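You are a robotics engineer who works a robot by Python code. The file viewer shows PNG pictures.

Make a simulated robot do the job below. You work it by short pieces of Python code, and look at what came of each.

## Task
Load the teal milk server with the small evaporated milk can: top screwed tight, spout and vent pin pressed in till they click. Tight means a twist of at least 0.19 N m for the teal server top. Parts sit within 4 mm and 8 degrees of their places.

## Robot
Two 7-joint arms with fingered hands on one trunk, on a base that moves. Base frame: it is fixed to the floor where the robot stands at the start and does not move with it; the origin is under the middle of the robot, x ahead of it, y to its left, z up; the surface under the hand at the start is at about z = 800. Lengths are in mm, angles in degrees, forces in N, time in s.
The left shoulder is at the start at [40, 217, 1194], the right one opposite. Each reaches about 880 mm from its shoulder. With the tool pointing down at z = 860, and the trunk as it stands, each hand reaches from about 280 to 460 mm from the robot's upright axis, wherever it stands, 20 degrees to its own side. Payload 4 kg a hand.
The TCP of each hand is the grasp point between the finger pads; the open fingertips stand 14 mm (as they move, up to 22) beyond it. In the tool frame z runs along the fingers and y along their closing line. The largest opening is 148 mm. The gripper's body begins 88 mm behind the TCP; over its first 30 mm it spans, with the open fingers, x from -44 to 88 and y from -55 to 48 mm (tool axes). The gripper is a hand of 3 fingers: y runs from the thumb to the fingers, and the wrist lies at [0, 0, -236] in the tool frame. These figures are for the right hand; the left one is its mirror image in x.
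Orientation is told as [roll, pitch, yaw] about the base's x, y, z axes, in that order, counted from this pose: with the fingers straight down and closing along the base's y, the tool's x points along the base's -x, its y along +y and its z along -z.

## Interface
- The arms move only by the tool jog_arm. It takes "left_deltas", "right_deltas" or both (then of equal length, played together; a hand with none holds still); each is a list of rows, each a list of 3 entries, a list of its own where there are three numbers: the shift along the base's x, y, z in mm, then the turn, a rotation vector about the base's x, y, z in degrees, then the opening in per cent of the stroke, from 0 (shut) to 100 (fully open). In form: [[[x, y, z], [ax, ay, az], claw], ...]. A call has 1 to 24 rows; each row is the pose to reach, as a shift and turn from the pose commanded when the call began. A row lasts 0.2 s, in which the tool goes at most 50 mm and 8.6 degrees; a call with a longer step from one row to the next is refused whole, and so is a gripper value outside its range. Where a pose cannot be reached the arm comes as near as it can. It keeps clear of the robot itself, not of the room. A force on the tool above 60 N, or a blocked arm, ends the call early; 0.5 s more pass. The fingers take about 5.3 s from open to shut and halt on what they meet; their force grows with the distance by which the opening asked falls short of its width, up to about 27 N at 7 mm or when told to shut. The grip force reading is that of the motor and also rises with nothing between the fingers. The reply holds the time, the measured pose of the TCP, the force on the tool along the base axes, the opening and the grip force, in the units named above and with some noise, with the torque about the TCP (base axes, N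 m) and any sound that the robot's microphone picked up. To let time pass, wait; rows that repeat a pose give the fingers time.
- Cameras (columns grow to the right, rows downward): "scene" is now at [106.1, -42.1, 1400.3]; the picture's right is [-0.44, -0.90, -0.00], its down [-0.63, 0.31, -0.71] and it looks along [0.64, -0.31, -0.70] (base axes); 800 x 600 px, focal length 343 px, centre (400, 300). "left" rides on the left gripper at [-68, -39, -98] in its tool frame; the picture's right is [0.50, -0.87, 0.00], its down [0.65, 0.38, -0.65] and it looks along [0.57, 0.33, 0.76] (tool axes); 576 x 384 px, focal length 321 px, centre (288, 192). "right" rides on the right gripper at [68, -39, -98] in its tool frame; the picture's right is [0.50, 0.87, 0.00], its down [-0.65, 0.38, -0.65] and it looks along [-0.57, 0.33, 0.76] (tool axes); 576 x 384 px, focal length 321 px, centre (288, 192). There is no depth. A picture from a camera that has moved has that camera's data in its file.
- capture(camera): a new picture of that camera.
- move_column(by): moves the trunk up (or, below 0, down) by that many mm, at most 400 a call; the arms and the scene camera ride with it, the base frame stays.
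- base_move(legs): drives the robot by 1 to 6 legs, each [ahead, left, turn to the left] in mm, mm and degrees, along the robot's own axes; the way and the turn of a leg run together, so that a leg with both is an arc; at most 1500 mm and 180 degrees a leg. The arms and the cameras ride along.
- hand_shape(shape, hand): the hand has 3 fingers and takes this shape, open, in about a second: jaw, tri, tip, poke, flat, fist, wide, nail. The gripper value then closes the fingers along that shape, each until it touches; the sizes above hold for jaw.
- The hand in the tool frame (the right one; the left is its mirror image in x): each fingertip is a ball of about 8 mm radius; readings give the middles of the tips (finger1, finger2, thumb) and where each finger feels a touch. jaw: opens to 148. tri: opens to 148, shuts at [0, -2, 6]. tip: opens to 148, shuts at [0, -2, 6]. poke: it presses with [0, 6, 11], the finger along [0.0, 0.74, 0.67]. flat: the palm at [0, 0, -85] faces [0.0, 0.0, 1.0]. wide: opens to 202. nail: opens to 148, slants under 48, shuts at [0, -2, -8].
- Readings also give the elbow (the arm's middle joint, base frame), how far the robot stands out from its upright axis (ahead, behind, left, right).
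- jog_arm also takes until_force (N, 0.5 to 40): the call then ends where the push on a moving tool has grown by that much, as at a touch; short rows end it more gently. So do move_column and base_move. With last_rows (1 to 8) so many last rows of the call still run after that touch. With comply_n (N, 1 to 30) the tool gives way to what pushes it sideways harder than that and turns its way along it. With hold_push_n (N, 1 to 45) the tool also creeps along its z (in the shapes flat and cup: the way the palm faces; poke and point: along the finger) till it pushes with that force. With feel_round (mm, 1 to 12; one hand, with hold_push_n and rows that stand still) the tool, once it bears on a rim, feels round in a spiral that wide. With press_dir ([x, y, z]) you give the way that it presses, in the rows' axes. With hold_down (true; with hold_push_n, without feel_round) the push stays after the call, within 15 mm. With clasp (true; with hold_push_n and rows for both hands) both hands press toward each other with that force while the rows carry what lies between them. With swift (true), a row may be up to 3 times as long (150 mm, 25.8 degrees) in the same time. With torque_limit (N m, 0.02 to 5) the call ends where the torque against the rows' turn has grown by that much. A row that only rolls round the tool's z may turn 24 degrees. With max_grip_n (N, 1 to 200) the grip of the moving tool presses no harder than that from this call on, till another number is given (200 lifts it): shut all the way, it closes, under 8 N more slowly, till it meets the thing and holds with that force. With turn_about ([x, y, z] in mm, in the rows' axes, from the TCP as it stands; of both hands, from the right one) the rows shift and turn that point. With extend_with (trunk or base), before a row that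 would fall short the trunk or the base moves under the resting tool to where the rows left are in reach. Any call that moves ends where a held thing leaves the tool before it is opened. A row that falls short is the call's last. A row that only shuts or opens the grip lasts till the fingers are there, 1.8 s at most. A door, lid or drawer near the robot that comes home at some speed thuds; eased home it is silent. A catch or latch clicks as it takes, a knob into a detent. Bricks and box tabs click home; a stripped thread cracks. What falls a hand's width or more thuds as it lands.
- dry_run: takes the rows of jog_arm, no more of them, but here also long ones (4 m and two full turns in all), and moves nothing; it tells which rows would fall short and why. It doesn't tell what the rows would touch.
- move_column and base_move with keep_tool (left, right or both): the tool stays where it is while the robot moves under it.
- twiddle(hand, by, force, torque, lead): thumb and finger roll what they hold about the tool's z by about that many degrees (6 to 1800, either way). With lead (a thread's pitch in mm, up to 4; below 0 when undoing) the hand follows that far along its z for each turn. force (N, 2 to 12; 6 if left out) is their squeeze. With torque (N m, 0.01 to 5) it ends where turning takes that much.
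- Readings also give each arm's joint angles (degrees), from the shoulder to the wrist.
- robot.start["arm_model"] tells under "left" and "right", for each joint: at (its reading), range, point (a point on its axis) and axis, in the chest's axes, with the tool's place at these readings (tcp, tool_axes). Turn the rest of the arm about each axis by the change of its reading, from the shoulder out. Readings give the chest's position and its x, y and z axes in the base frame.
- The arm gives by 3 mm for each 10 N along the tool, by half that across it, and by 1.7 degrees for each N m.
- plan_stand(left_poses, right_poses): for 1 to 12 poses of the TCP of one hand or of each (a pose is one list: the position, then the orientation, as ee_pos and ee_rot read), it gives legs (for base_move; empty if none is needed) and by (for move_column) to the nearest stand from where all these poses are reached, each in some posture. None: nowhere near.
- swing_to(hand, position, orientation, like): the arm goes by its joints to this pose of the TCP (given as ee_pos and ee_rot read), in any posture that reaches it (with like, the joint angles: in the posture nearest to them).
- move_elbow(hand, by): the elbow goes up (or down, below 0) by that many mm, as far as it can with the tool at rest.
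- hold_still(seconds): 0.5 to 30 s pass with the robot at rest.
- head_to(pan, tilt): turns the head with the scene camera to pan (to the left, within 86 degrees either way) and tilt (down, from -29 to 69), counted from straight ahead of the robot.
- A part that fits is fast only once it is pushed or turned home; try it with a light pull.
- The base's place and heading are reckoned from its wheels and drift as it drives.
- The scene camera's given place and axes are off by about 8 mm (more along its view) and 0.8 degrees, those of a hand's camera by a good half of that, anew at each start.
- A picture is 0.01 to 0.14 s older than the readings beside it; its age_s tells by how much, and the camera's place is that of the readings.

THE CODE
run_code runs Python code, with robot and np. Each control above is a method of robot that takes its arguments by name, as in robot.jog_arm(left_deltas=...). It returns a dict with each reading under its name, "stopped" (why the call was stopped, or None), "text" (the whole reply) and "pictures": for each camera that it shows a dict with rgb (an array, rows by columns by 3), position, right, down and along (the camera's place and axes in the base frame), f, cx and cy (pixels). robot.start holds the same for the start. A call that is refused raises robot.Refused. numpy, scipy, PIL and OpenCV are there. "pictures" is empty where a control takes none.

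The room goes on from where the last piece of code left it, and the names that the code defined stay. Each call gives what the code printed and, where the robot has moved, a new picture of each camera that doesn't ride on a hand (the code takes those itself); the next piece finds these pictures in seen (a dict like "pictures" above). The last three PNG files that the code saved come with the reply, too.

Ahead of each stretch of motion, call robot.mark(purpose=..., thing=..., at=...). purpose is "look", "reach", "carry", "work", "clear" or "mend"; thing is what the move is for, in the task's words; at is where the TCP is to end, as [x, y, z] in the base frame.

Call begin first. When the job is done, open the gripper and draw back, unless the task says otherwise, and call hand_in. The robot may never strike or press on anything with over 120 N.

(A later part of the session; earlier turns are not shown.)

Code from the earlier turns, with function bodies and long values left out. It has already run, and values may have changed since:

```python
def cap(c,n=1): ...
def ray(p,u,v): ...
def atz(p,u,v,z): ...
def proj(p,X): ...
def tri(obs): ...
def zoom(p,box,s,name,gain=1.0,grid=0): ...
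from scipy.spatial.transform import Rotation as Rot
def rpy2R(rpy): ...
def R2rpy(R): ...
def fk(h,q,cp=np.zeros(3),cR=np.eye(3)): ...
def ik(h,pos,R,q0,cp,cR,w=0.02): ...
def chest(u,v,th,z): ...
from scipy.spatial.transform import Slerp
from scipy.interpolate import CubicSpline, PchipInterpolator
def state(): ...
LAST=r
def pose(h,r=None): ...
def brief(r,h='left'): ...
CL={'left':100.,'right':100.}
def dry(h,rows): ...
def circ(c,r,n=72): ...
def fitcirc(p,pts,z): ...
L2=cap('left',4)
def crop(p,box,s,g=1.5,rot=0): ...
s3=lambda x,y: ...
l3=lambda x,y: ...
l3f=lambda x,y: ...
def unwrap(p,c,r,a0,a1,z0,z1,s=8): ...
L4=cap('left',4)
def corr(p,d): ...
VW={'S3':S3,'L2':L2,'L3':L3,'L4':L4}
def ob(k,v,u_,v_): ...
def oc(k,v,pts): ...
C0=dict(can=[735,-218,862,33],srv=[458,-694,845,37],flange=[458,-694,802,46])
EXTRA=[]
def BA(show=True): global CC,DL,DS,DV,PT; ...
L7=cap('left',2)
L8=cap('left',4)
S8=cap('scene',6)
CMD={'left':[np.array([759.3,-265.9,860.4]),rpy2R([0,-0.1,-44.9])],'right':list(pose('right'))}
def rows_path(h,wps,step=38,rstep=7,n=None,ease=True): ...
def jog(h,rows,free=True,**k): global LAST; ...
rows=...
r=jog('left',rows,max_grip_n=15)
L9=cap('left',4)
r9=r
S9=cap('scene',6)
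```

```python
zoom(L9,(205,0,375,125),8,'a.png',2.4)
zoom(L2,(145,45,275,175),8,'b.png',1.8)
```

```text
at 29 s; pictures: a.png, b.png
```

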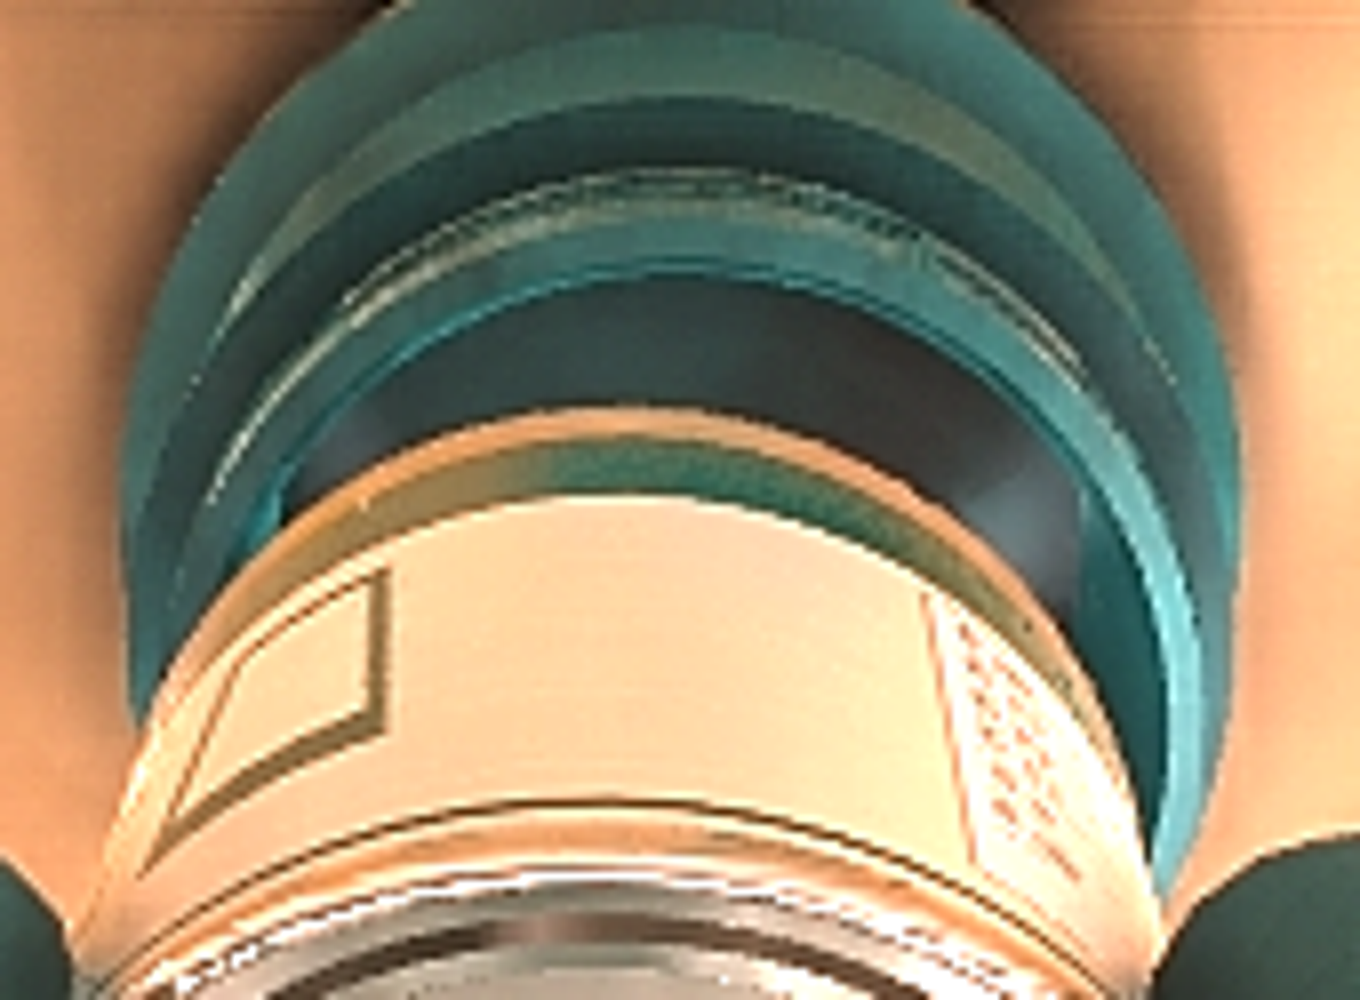

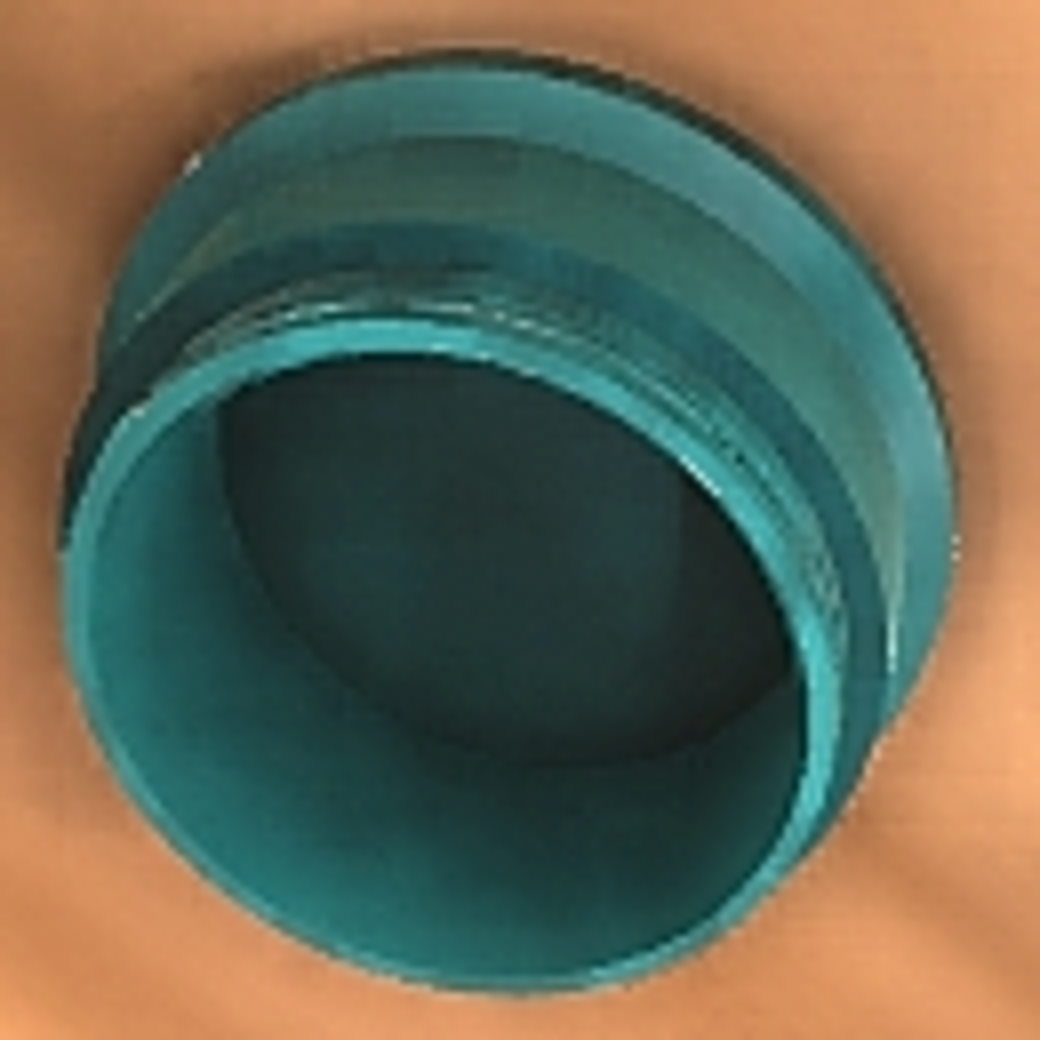

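```python
VW['L9']=L9;VW['S9']=S9
z9=lambda L:np.array([205,0])+np.array(L)/8; z2=lambda L:np.array([145,45])+np.array(L)/8
oc('mouth','L9',z9([(290,470),(400,362),(540,298),(690,277),(850,305),(1000,390),(1090,490),(1150,610),(1168,720),(1158,830)]))
oc('mouth','L2',z2([(220,398),(310,362),(420,352),(550,385),(680,468),(770,580),(808,700),(780,835),(700,925),(600,970),(88,620),(105,510)]));C0['mouth']=[458,-693,842,34]
oc('srv','L2',z2([(62,580),(85,680),(160,815),(290,935),(420,987),(540,997),(660,975),(760,905),(838,700),(400,316),(250,345),(130,425),(600,378)]))
oc('srv','L9',z9([(240,470),(360,330),(520,245),(690,215),(880,252),(1080,405),(1170,550),(1203,700),(1180,870)]))
oc('shl','L9',z9([(230,335),(350,215),(520,125),(700,95),(880,128),(1040,230),(1215,520),(135,520)]))
oc('shl','L2',z2([(150,320),(260,248),(400,222),(560,252),(720,350),(830,480),(885,640),(65,490)]));C0['shl']=[458,-693,828,41]
oc('floor','L2',z2([(218,430),(245,550),(330,672),(450,750),(570,770),(690,750),(790,688)]));oc('floor','L9',z9([(283,500),(1083,500),(1075,610)]));C0['floor']=[458,-693,803,34]
oc('hb','L9',z9([(250,590),(360,487),(500,420),(640,402),(790,428),(930,505),(1040,615)]));C0['hb']=[459,-693,864,32.5]
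oc('ht','L9',np.array([(490,432),(520,345),(600,289),(700,269),(800,289),(885,350),(917,435),(890,520),(810,582),(705,604),(600,582),(520,518)])/2.5);C0['ht']=[459,-693,924,32.5]
oc('ht','S9',np.array([460,250])+np.array([(550,222),(630,242),(685,295),(693,345),(660,398),(590,412),(510,390)])/8)
oc('hb','S9',np.array([460,250])+np.array([(378,470),(420,522),(480,555),(540,562),(600,545)])/8)
oc('flange','S9',np.array([460,250])+np.array([(281,610),(300,672),(360,732),(430,763),(500,771),(570,748),(618,690)])/8)
P9,R9=pose('left',r9)
EXTRA.append(lambda dl,cam,pt,cc:np.r_[(cc['mouth'][:3]-cc['srv'][:3])/[.2,.2,.5],(cc['shl'][:2]-cc['srv'][:2])/.2,(cc['floor'][[0,1,3]]-cc['mouth'][[0,1,3]])/.2,
   (cc['ht'][3]-cc['can'][3])/.15,(cc['hb'][3]-cc['can'][3])/.15,(cc['ht'][:2]-P9[:2])/.6,(cc['hb'][:2]-cc['ht'][:2])/.5,(cc['ht'][2]-cc['can2'][2]-60)/.7])
BA()
```

```text
rms 0.6452898347223426 DL [ 2.32  0.53  1.03  0.55 -0.2  -0.37] [0.68 2.17 2.61 0.19 0.17 0.2 ] DS [-0.95  0.45 -1.53 -0.58  0.36  0.7 ]
spout [ 649.74 -202.55  857.58] [0.63 0.81 3.37]
pin [ 639.54 -252.31  831.45] [0.71 0.74 3.39]
hFR [ 615.55 -267.31  816.96] [0.81 0.76 3.42]
hBR [ 654.85 -275.55  817.68] [0.72 0.72 3.41]
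hBL [ 673.3  -187.3   817.22] [0.63 0.89 3.47]
hFL [ 633.88 -179.73  817.89] [0.76 1.32 3.63]
big [788.4  -13.31 847.7 ] [1.01 1.87 3.61]
small [792.23  25.48 847.99] [1.14 2.05 3.66]
matBR [ 814.72 -332.37  800.17] [2.48 1.27 4.93]
matFR [ 576.97 -284.4   803.41] [1.66 0.93 3.76]
matBL [889.55  41.32 802.75] [2.14 3.6  4.3 ]
can [ 732.52 -220.36  862.31   32.82] [0.52 0.76 3.39 0.21]
srv [ 457.02 -694.86  841.82   37.11] [0.6  0.58 3.54 0.24]
flange [ 457.09 -695.31  796.83   46.39] [0.75 0.71 3.77 0.52]
can2 [ 759.06 -267.47  862.27   32.88] [0.57 0.77 3.39 0.24]
mouth [ 456.95 -694.79  842.53   34.31] [0.59 0.57 3.54 0.23]
shl [ 457.17 -695.01  829.78   41.25] [0.6  0.6  3.68 0.34]
floor [ 457.02 -694.71  800.23   34.17] [0.63 0.61 3.78 0.32]
hb [ 459.94 -693.66  863.92   32.77] [0.61 0.61 3.63 0.26]
ht [ 460.07 -693.35  921.08   32.67] [0.51 0.52 3.37 0.27]
at 29 s; pictures: none, as the robot has not moved
```

```python
robot.mark(purpose='carry',thing='small evaporated milk can',at=[457,-695,857])
rows=rows_path('left',[([456.8,-694.7,906],[0,0,-45],36),([456.8,-694.7,852],[0,0,-45],36)],step=5)
r=jog('left',rows,until_force=4); brief(r)
L10=cap('left',2); zoom(L10,(0,0,576,384),2.5,'a.png',1.5); r10=r
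S10=cap('scene',6); zoom(S10,(460,250,580,370),8,'b.png',1.6)
```

```text
t 32.7 stop stopped in row 15 (left hand): the force on the tool changed by as much as was asked; the commanded pose now lies on the row's line, as far along as the tool got
  left_ee_pos [456.1, -694.6, 857.4]
  left_ee_rot [-0.2, 0.0, -45.2]
  left_contact_force [-0.1, -0.2, -0.9]
  left_moment [0.01, -0.03, 0.01]
  left_gripper_width 59.9
  left_gripper_force 14.9
  left_fingertips [[-32.7, 19.8, 5.4], [32.0, 19.4, 5.8], [0.3, -36.8, 5.1]]
  left_joint angles [86.9, 16.9, -105.1, 58.6, -110.2, 88.6, -61.0]
  left_elbow [470.6, -420.4, 1167.9]
  | left_touch: [[-28.5, 17.3, 6.5], [27.9, 16.1, 6.3], [0.0, -31.0, 5.6]]
  | left joints allow a turn about the tool's z of: [110.0, -250.0]
  | trunk travel left (down, up): [-365.0, 141.0]
  | chest position: [17.7, -236.9, 1192.9]
  | stopped in row 15 (left hand): the force on the tool changed by as much as was asked; the commanded pose now lies on the row's line, as far along as the tool got
at 33 s; pictures: scene, a.png, b.png
```

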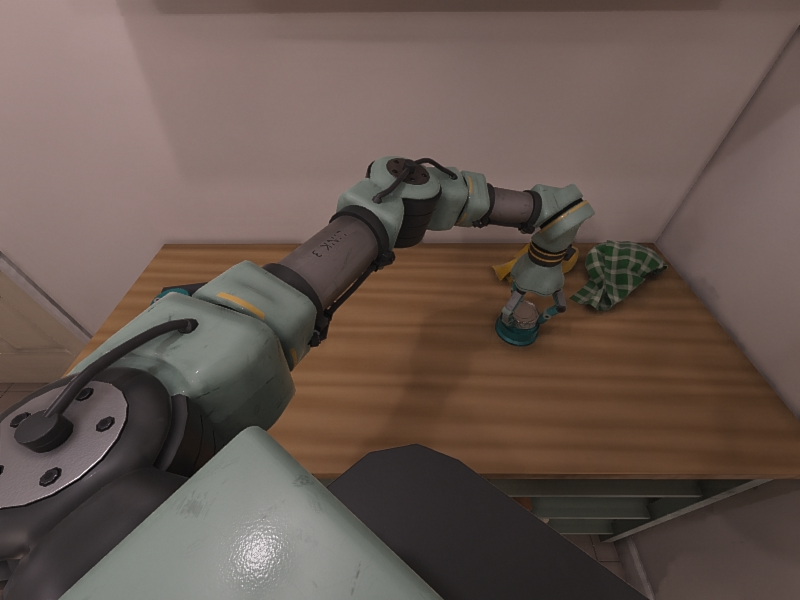

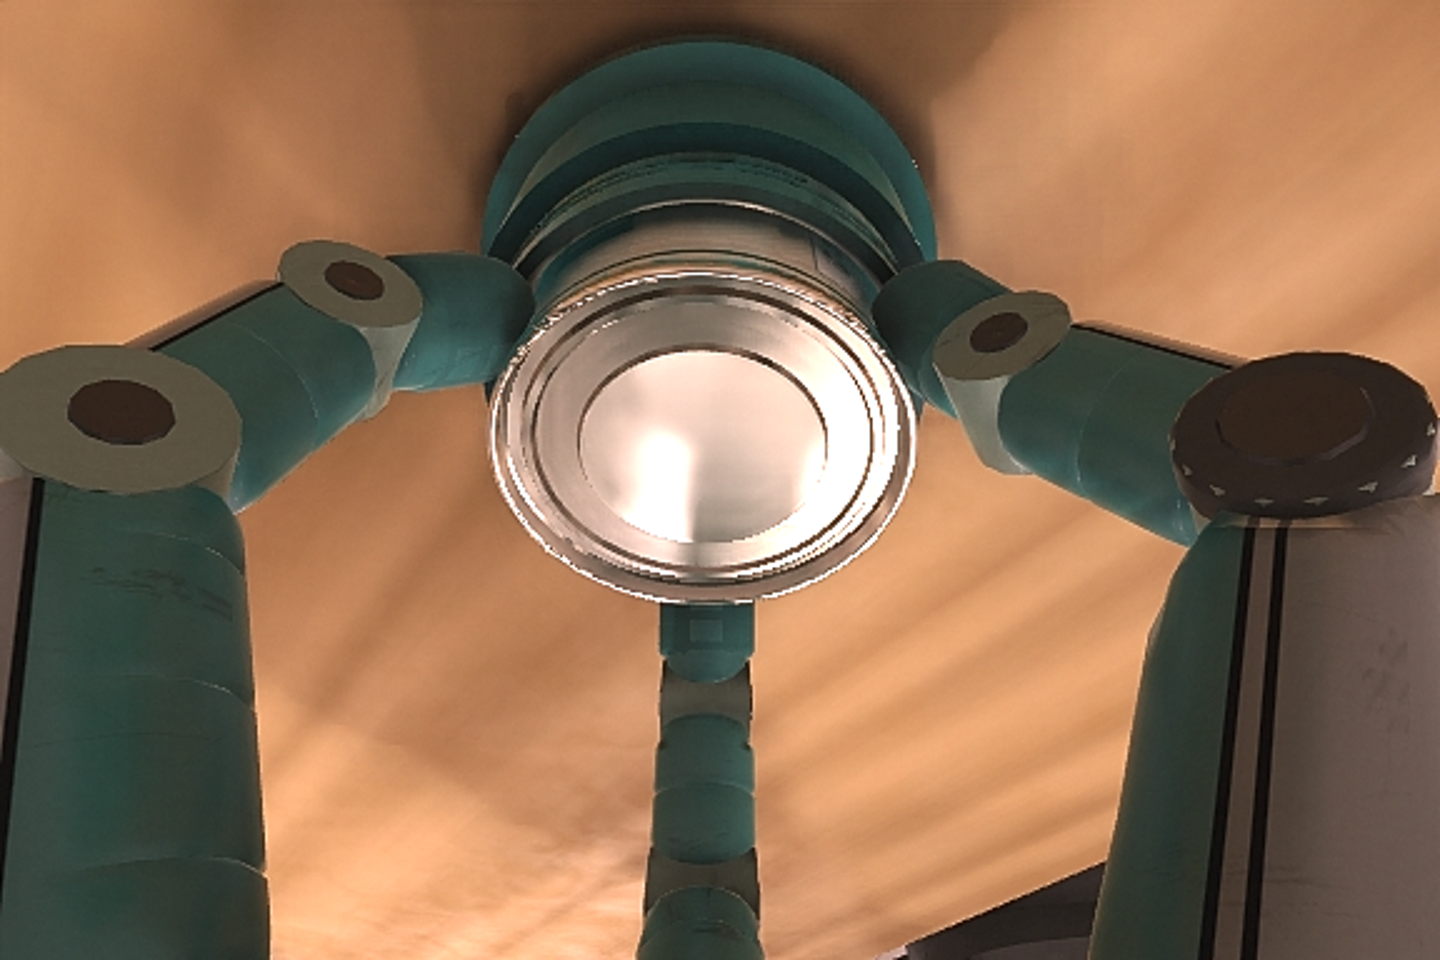

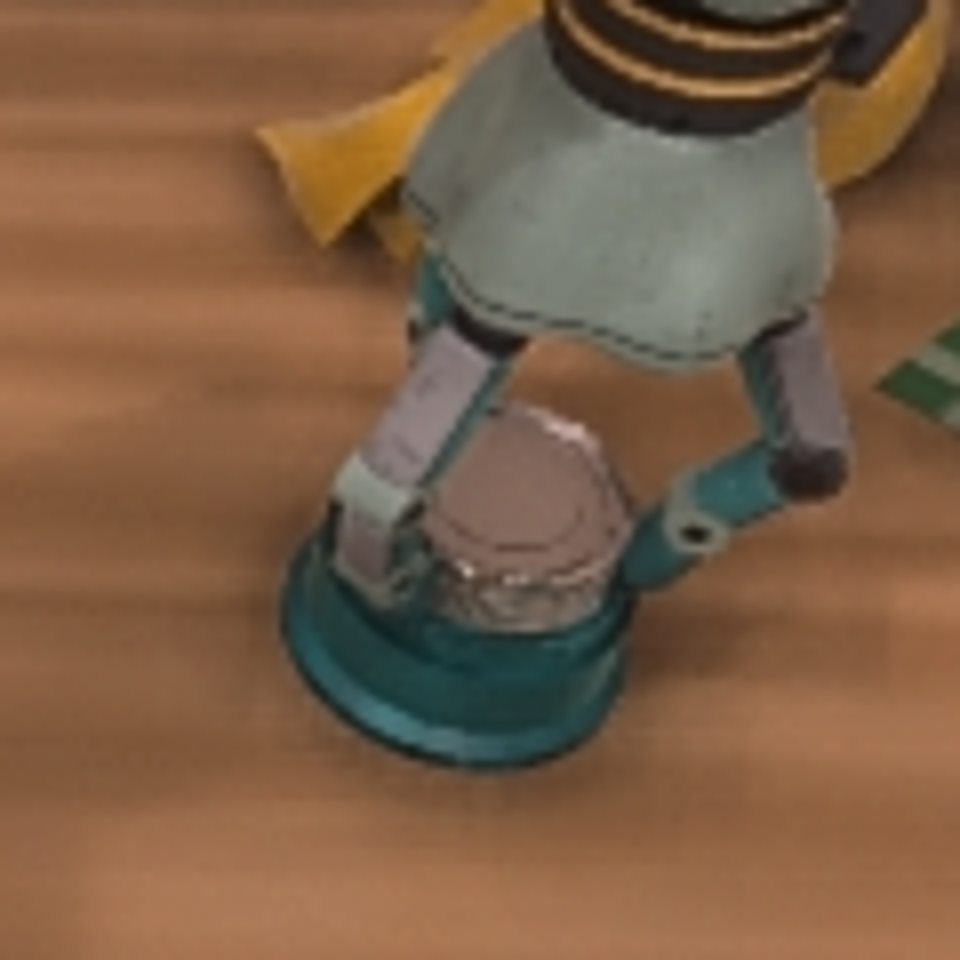

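```python
print('red',atz(corr(L4,DL),578/2.5,673/2.5,861))
tp=np.array([(318,715),(345,684),(400,673),(460,683),(538,745),(520,778),(470,795),(370,779),(330,748)])/2.5
for z in [838,841]: print(z,fitcirc(corr(L4,DL),tp,z)[0])
robot.mark(purpose='clear',thing='small evaporated milk can',at=[457,-695,857])
r=jog('left',[[[0,0,0],[0,0,0],56]]); 
robot.mark(purpose='reach',thing='teal server top',at=[790,3,836])
rows=rows_path('left',[([459,-690,900],[0,0,-43],60,2),([505,-595,945],[0,0,-33],64),([765,-50,935],[0,0,25],72),([790,3,890],[0,0,30],72,2.5)],step=44)
d=dry('left',rows);print(len(rows))
if 'every row is in reach' in d['text']:
    r=jog('left',rows); brief(r)
    L11=cap('left',4); zoom(L11,(0,0,576,384),2.5,'a.png',1.5); r11=r
    S11=cap('scene',6); zoom(S11,(460,250,580,370),8,'b.png',1.6)
```

```text
red [741.49 -86.83 861.  ]
838 [788.92   2.92  41.78]
841 [788.26  -2.3   41.04]
dry: every row is in reach
left fingertips at the last pose, as now bent (base frame): [[814.0, 46.0, 885.0], [741.0, 4.0, 886.0], [815.0, -39.0, 885.0]]
22
Traceback (most recent call last):
  File "code24", line 11, in <module>
    r=jog('left',rows); brief(r)
  File "code20", line 19, in jog
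    LAST=robot.jog_arm(**{h+'_deltas':rows},**k); CL[h]=rows[-1][2]
Refused: row 5 steps farther than a row can; nothing moved
at 34 s; pictures: scene
```

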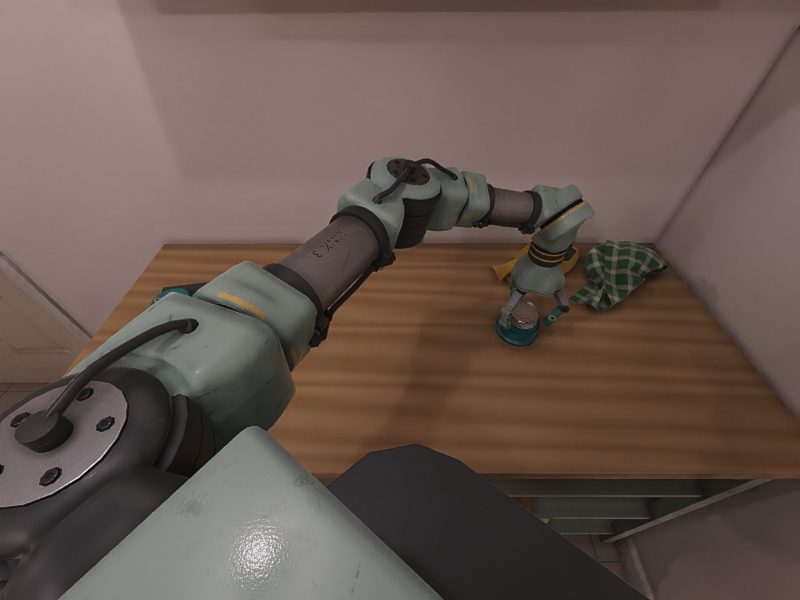

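```python
def steps(rows):
    P_=np.array([[0,0,0]]+[r[0] for r in rows]);R_=Rot.from_rotvec(np.radians([[0,0,0]]+[r[1] for r in rows]))
    return len(rows),np.linalg.norm(np.diff(P_,axis=0),axis=1).max(),np.degrees((R_[1:]*R_[:-1].inv()).magnitude()).max()
L10b=cap('left',3); r10b=LAST
rows=rows_path('left',[([459,-690,900],[0,0,-43],60,2),([505,-595,945],[0,0,-33],64,3),([765,-50,935],[0,0,25],72),([789,2,890],[0,0,30],72,2.5)],step=44,n=24)
print(steps(rows))
r=jog('left',rows); brief(r)
L11=cap('left',4); zoom(L11,(0,0,576,384),2.5,'a.png',1.5); r11=r
S11=cap('scene',6); zoom(S11,(460,250,580,370),8,'b.png',1.6)
```

```text
(24, np.float64(45.929700630419966), np.float64(3.9000235942531387))
t 40.0 stop None
  left_ee_pos [789.3, 2.2, 889.8]
  left_ee_rot [0.0, 0.3, 30.0]
  left_contact_force [-1.3, 0.0, -0.2]
  left_moment [0.01, 0.0, -0.02]
  left_gripper_width 103.7
  left_gripper_force 0.1
  left_fingertips [[-52.1, 30.1, 5.6], [52.5, 29.8, 6.0], [0.1, -61.4, 5.8]]
  left_joint angles [110.9, 100.3, -118.2, 58.8, -119.0, 98.0, -71.6]
  left_elbow [519.5, 60.0, 1167.3]
  | left joints allow a turn about the tool's z of: [100.0, -260.0]
  | trunk travel left (down, up): [-365.0, 141.0]
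  | chest position: [17.9, -233.7, 1194.8]
at 40 s; pictures: scene, a.png, b.png
```

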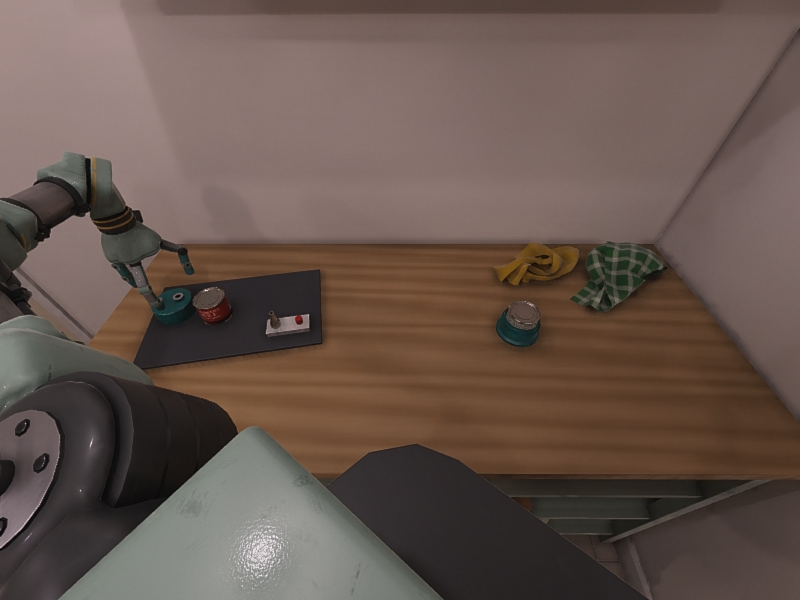

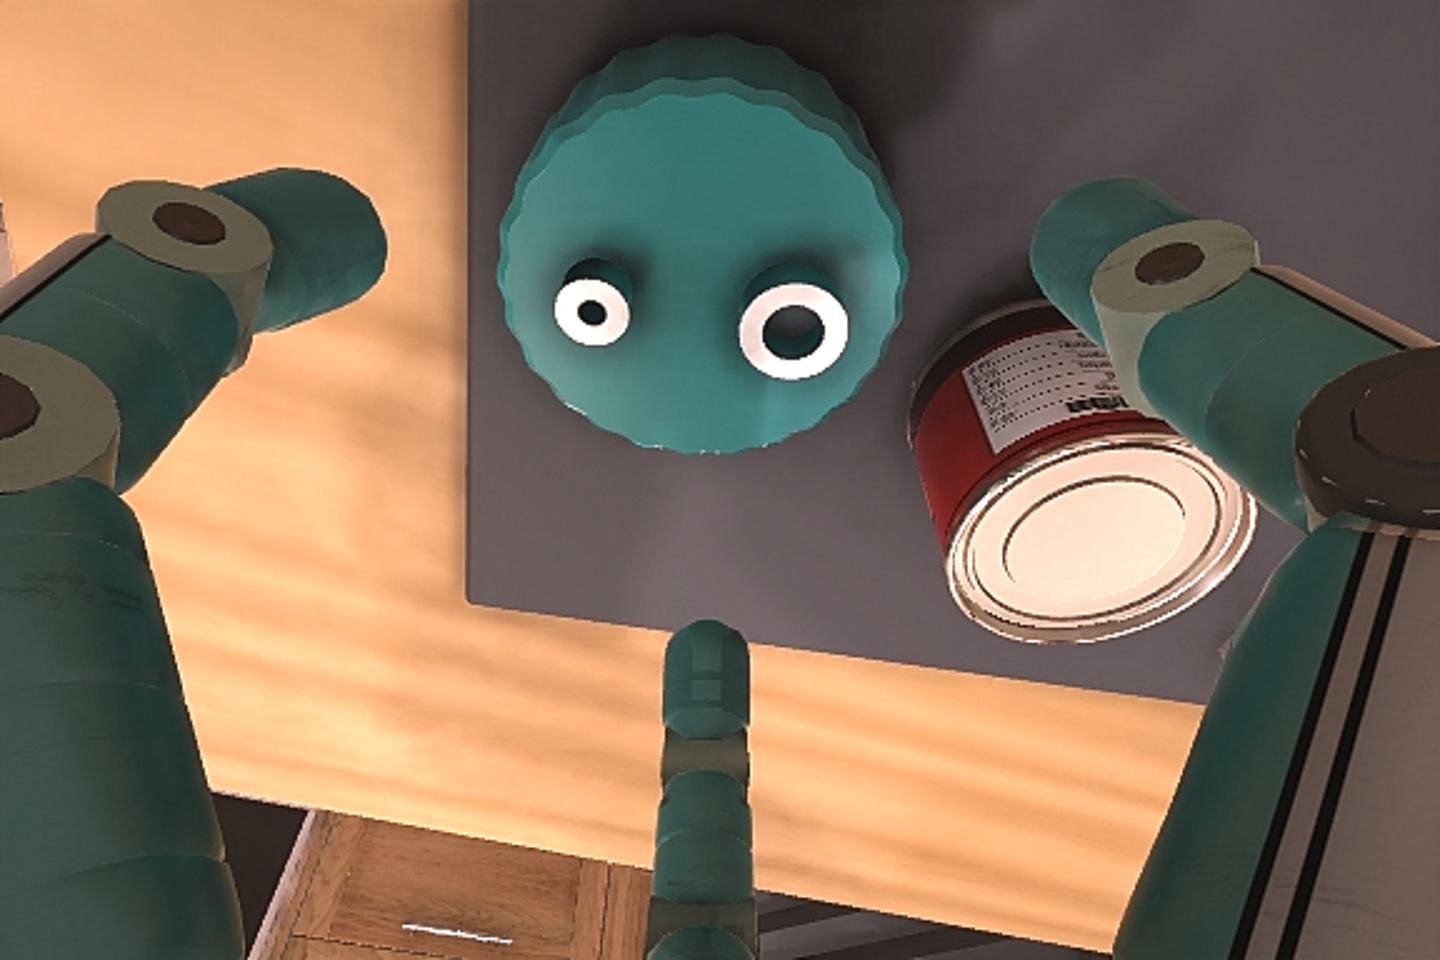

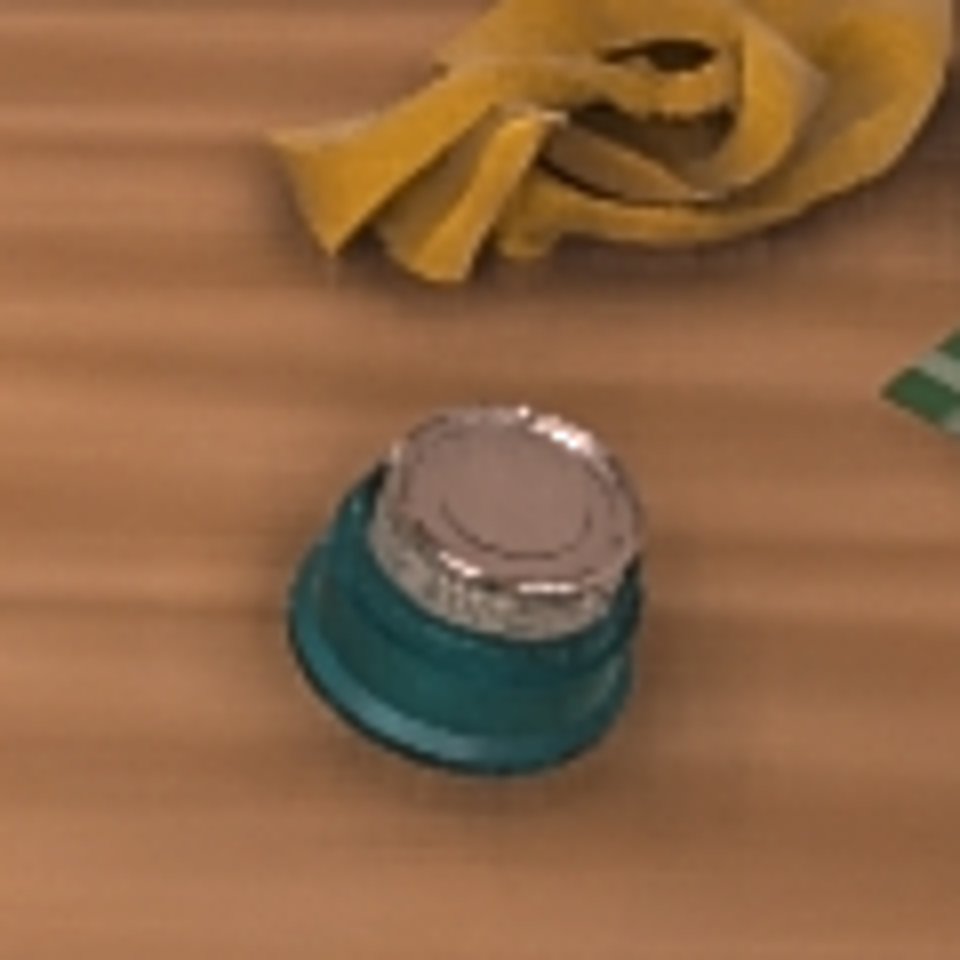

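```python
VW['L11']=L11
for k,(x,y) in dict(big=(793.5,332),small=(591.5,313),matFL=(466,604)).items(): ob(k,'L11',x/2.5,y/2.5)
ob('matFL','L3',1133/2.5,717/2.5)
oc('top','L4',tp);oc('top','L6',np.array([(366,835),(385,810),(440,801),(500,811),(560,878),(500,894),(410,881),(378,860)])/2.5)
oc('top','L11',np.array([(499,250),(520,170),(580,113),(650,84),(715,80),(790,98),(850,140),(895,205),(906,280),(885,350),(835,408),(770,443),(700,453),(620,436),(555,395),(512,330)])/2.5);C0['top']=[789,2,838,41]
BA()
```

```text
rms 0.6980338441782797 DL [ 2.05  0.85  0.26  0.61 -0.05 -0.57] [0.6  2.17 2.56 0.14 0.15 0.17] DS [-0.29  1.02 -1.29 -0.51  0.34  0.63]
spout [ 649.2  -203.18  858.01] [0.52 0.63 3.3 ]
pin [ 639.2  -253.03  831.91] [0.61 0.61 3.33]
hFR [ 615.29 -268.18  817.44] [0.7  0.63 3.36]
hBR [ 654.64 -276.25  818.1 ] [0.63 0.63 3.35]
hBL [ 672.73 -187.89  817.68] [0.53 0.71 3.37]
hFL [ 633.25 -180.49  818.36] [0.63 1.18 3.56]
big [786.7  -14.48 848.68] [0.73 0.62 3.33]
small [790.46  24.76 848.69] [0.82 0.67 3.35]
matBR [ 814.14 -332.4   801.38] [2.4  1.25 4.54]
matFR [ 576.67 -285.51  803.79] [1.59 0.8  3.71]
matBL [887.39  40.18 803.89] [1.75 3.04 3.91]
matFL [651.92  88.19 803.34] [1.56 1.33 3.64]
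can [ 732.18 -220.6   862.72   32.85] [0.47 0.65 3.32 0.2 ]
srv [ 457.1  -695.07  842.71   37.11] [0.58 0.61 3.47 0.24]
flange [ 457.16 -695.53  797.81   46.38] [0.73 0.74 3.7  0.52]
can2 [ 758.94 -267.54  862.7    32.93] [0.53 0.73 3.32 0.22]
mouth [ 457.03 -695.    843.41   34.31] [0.58 0.61 3.48 0.23]
shl [ 457.26 -695.22  830.67   41.26] [0.59 0.63 3.63 0.34]
floor [ 457.1  -694.93  801.13   34.18] [0.61 0.64 3.68 0.32]
hb [ 459.97 -693.79  864.73   32.81] [0.6  0.62 3.58 0.25]
ht [ 460.08 -693.41  921.79   32.7 ] [0.5  0.52 3.34 0.27]
top [788.49   3.81 837.93  41.25] [0.77 0.63 3.34 0.23]
at 40 s; pictures: none, as the robot has not moved
```

```python
robot.mark(purpose='reach',thing='teal server top',at=[788.5,3.8,832])
r=jog('left',rows_path('left',[([788.5,3.8,832],[0,0,30],68)],step=15))
Lx=cap('left',1); zoom(Lx,(0,0,576,384),1.5,'b.png',1.5)
u_,v_=proj(corr(Lx,DL),[810,4,839]).astype(int); px=Lx['rgb'][v_,u_].astype(int); print(px)
u_,v_=proj(corr(Lx,DL),PT['big']+[7.5,0,0]).astype(int); px2=Lx['rgb'][v_,u_].astype(int); print(px2)
if px[1]>px[0]+15 and px2[0]>px2[1]:
    r=jog('left',[[[0,0,0],[0,0,0],46]],max_grip_n=18)
brief(r)
L12=cap('left',4); zoom(L12,(0,0,576,384),2.5,'a.png',1.5); r12=r
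```

```text
[34 72 70]
[165 145 140]
t 42.7 stop None
  left_ee_pos [788.0, 2.9, 832.0]
  left_ee_rot [0.0, 0.3, 30.0]
  left_contact_force [0.0, -0.2, 0.7]
  left_moment [0.02, 0.02, -0.03]
  left_gripper_width 75.0
  left_gripper_force 18.4
  left_fingertips [[-39.5, 23.2, 6.1], [40.4, 22.8, 5.3], [-0.5, -45.3, 6.2]]
  left_joint angles [112.5, 96.9, -137.1, 54.7, -100.3, 81.0, -67.8]
  left_elbow [527.3, 44.3, 1165.8]
  | left_mean force: [-0.1, -0.15, -0.11]
  | left_touch: [[-36.1, 19.9, 6.6], [36.0, 19.7, 5.6], [0.8, -40.6, 5.9]]
  | right_mean force: [0.12, 0.03, -0.18]
  | left joints allow a turn about the tool's z of: [100.0, -240.0]
  | trunk travel left (down, up): [-366.0, 139.0]
  | chest position: [18.1, -233.8, 1194.8]
at 43 s; pictures: scene, b.png, a.png
```

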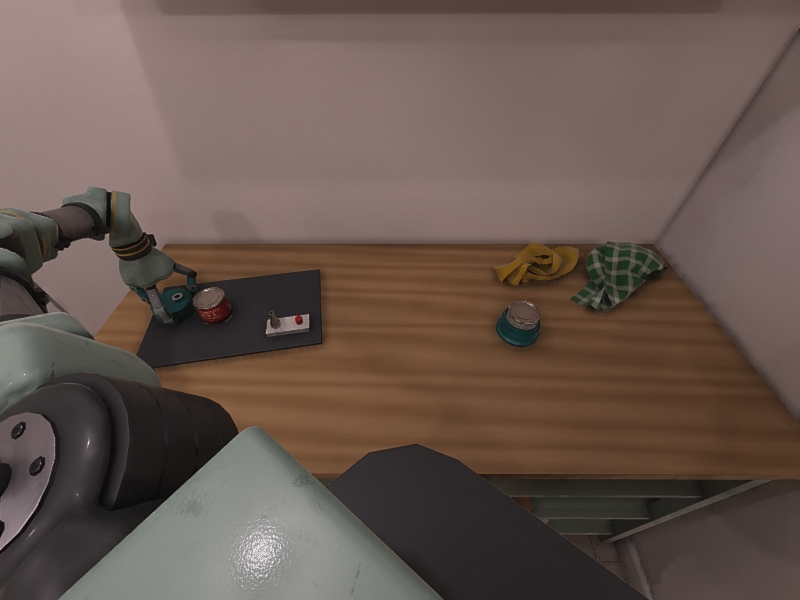

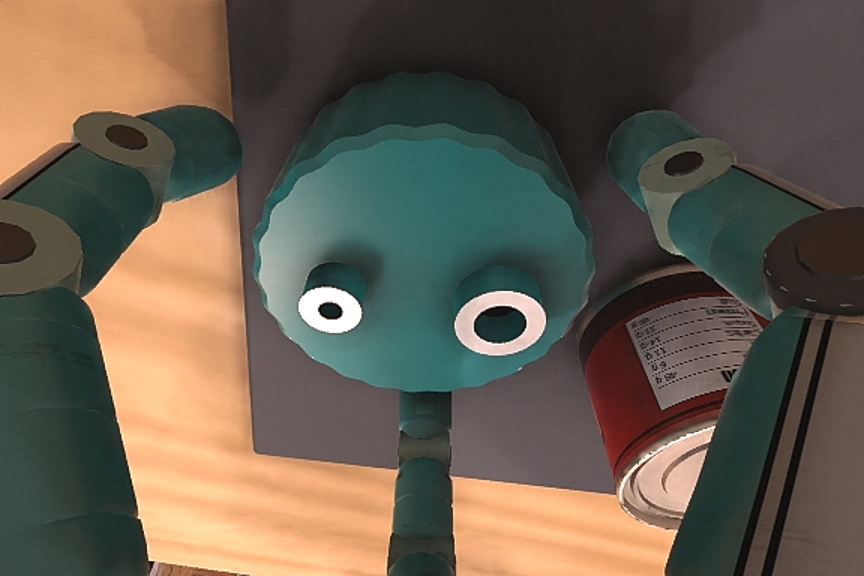

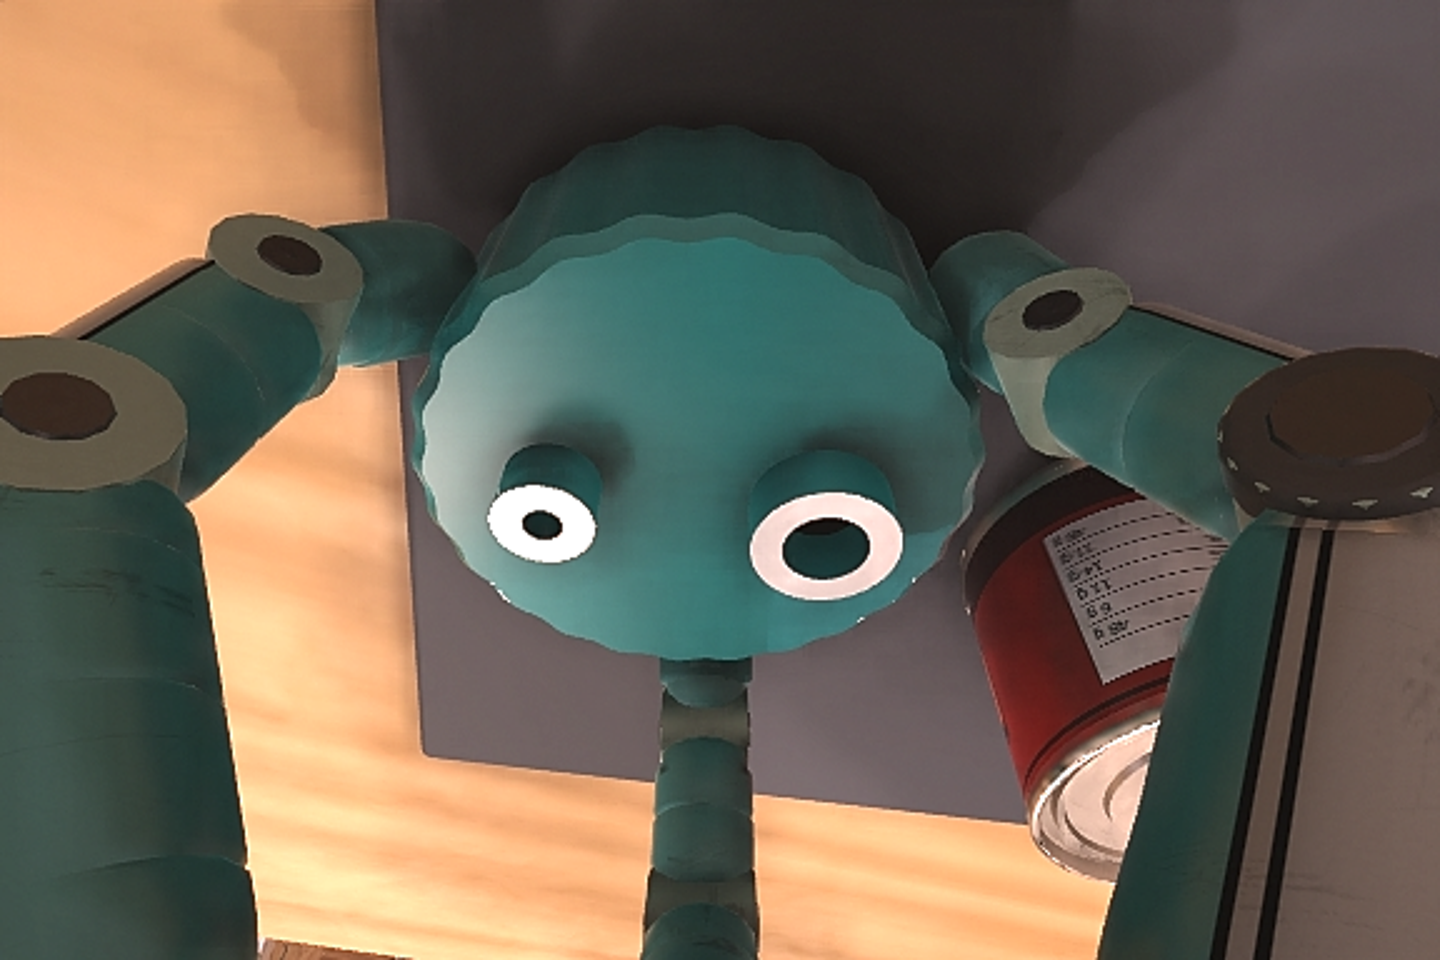

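```python
robot.mark(purpose='carry',thing='teal server top',at=[457,-695,868])
rows=rows_path('left',[([786,-2,908],[0,0,32],46,3),([750,-78,938],[0,0,49],46,2.3),([490,-625,932],[0,0,160],46,14),([456.8,-694.8,903],[0,0,175],46,2.4)],step=44,rstep=8,n=24)
print(steps(rows)); d=dry('left',rows)
if 'every row is in reach' in d['text']:
    r=jog('left',rows); brief(r)
    L13=cap('left',4); zoom(L13,(0,0,576,384),2.5,'a.png',1.5); r13=r
    zoom(L13,(195,0,375,125),8,'c.png',2.4)
    S13=cap('scene',6); zoom(S13,(460,250,580,370),8,'b.png',1.6)
```

```text
(24, np.float64(44.22254063257786), np.float64(7.490002067066364))
dry: every row is in reach
left fingertips at the last pose, as now bent (base frame): [[415.0, -714.0, 898.0], [495.0, -721.0, 898.0], [461.0, -650.0, 897.0]]
t 48.2 stop None
  left_ee_pos [456.5, -695.5, 903.7]
  left_ee_rot [0.1, -0.2, 175.1]
  left_contact_force [0.0, -0.7, -0.1]
  left_moment [0.01, 0.02, -0.01]
  left_gripper_width 75.1
  left_gripper_force 17.7
  left_fingertips [[-39.5, 23.2, 6.1], [40.4, 22.8, 5.3], [-0.5, -45.3, 6.2]]
  left_joint angles [87.8, 18.3, -96.7, 60.5, -118.3, 98.8, 156.0]
  left_elbow [475.5, -413.9, 1179.0]
  | left_touch: [[-35.5, 20.5, 6.6], [37.3, 20.0, 5.3], [1.3, -40.4, 6.5]]
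  | left joints allow a turn about the tool's z of: [330.0, -20.0]
  | trunk travel left (down, up): [-366.0, 139.0]
  | chest position: [17.4, -236.8, 1194.7]
at 48 s; pictures: scene, a.png, c.png, b.png
```

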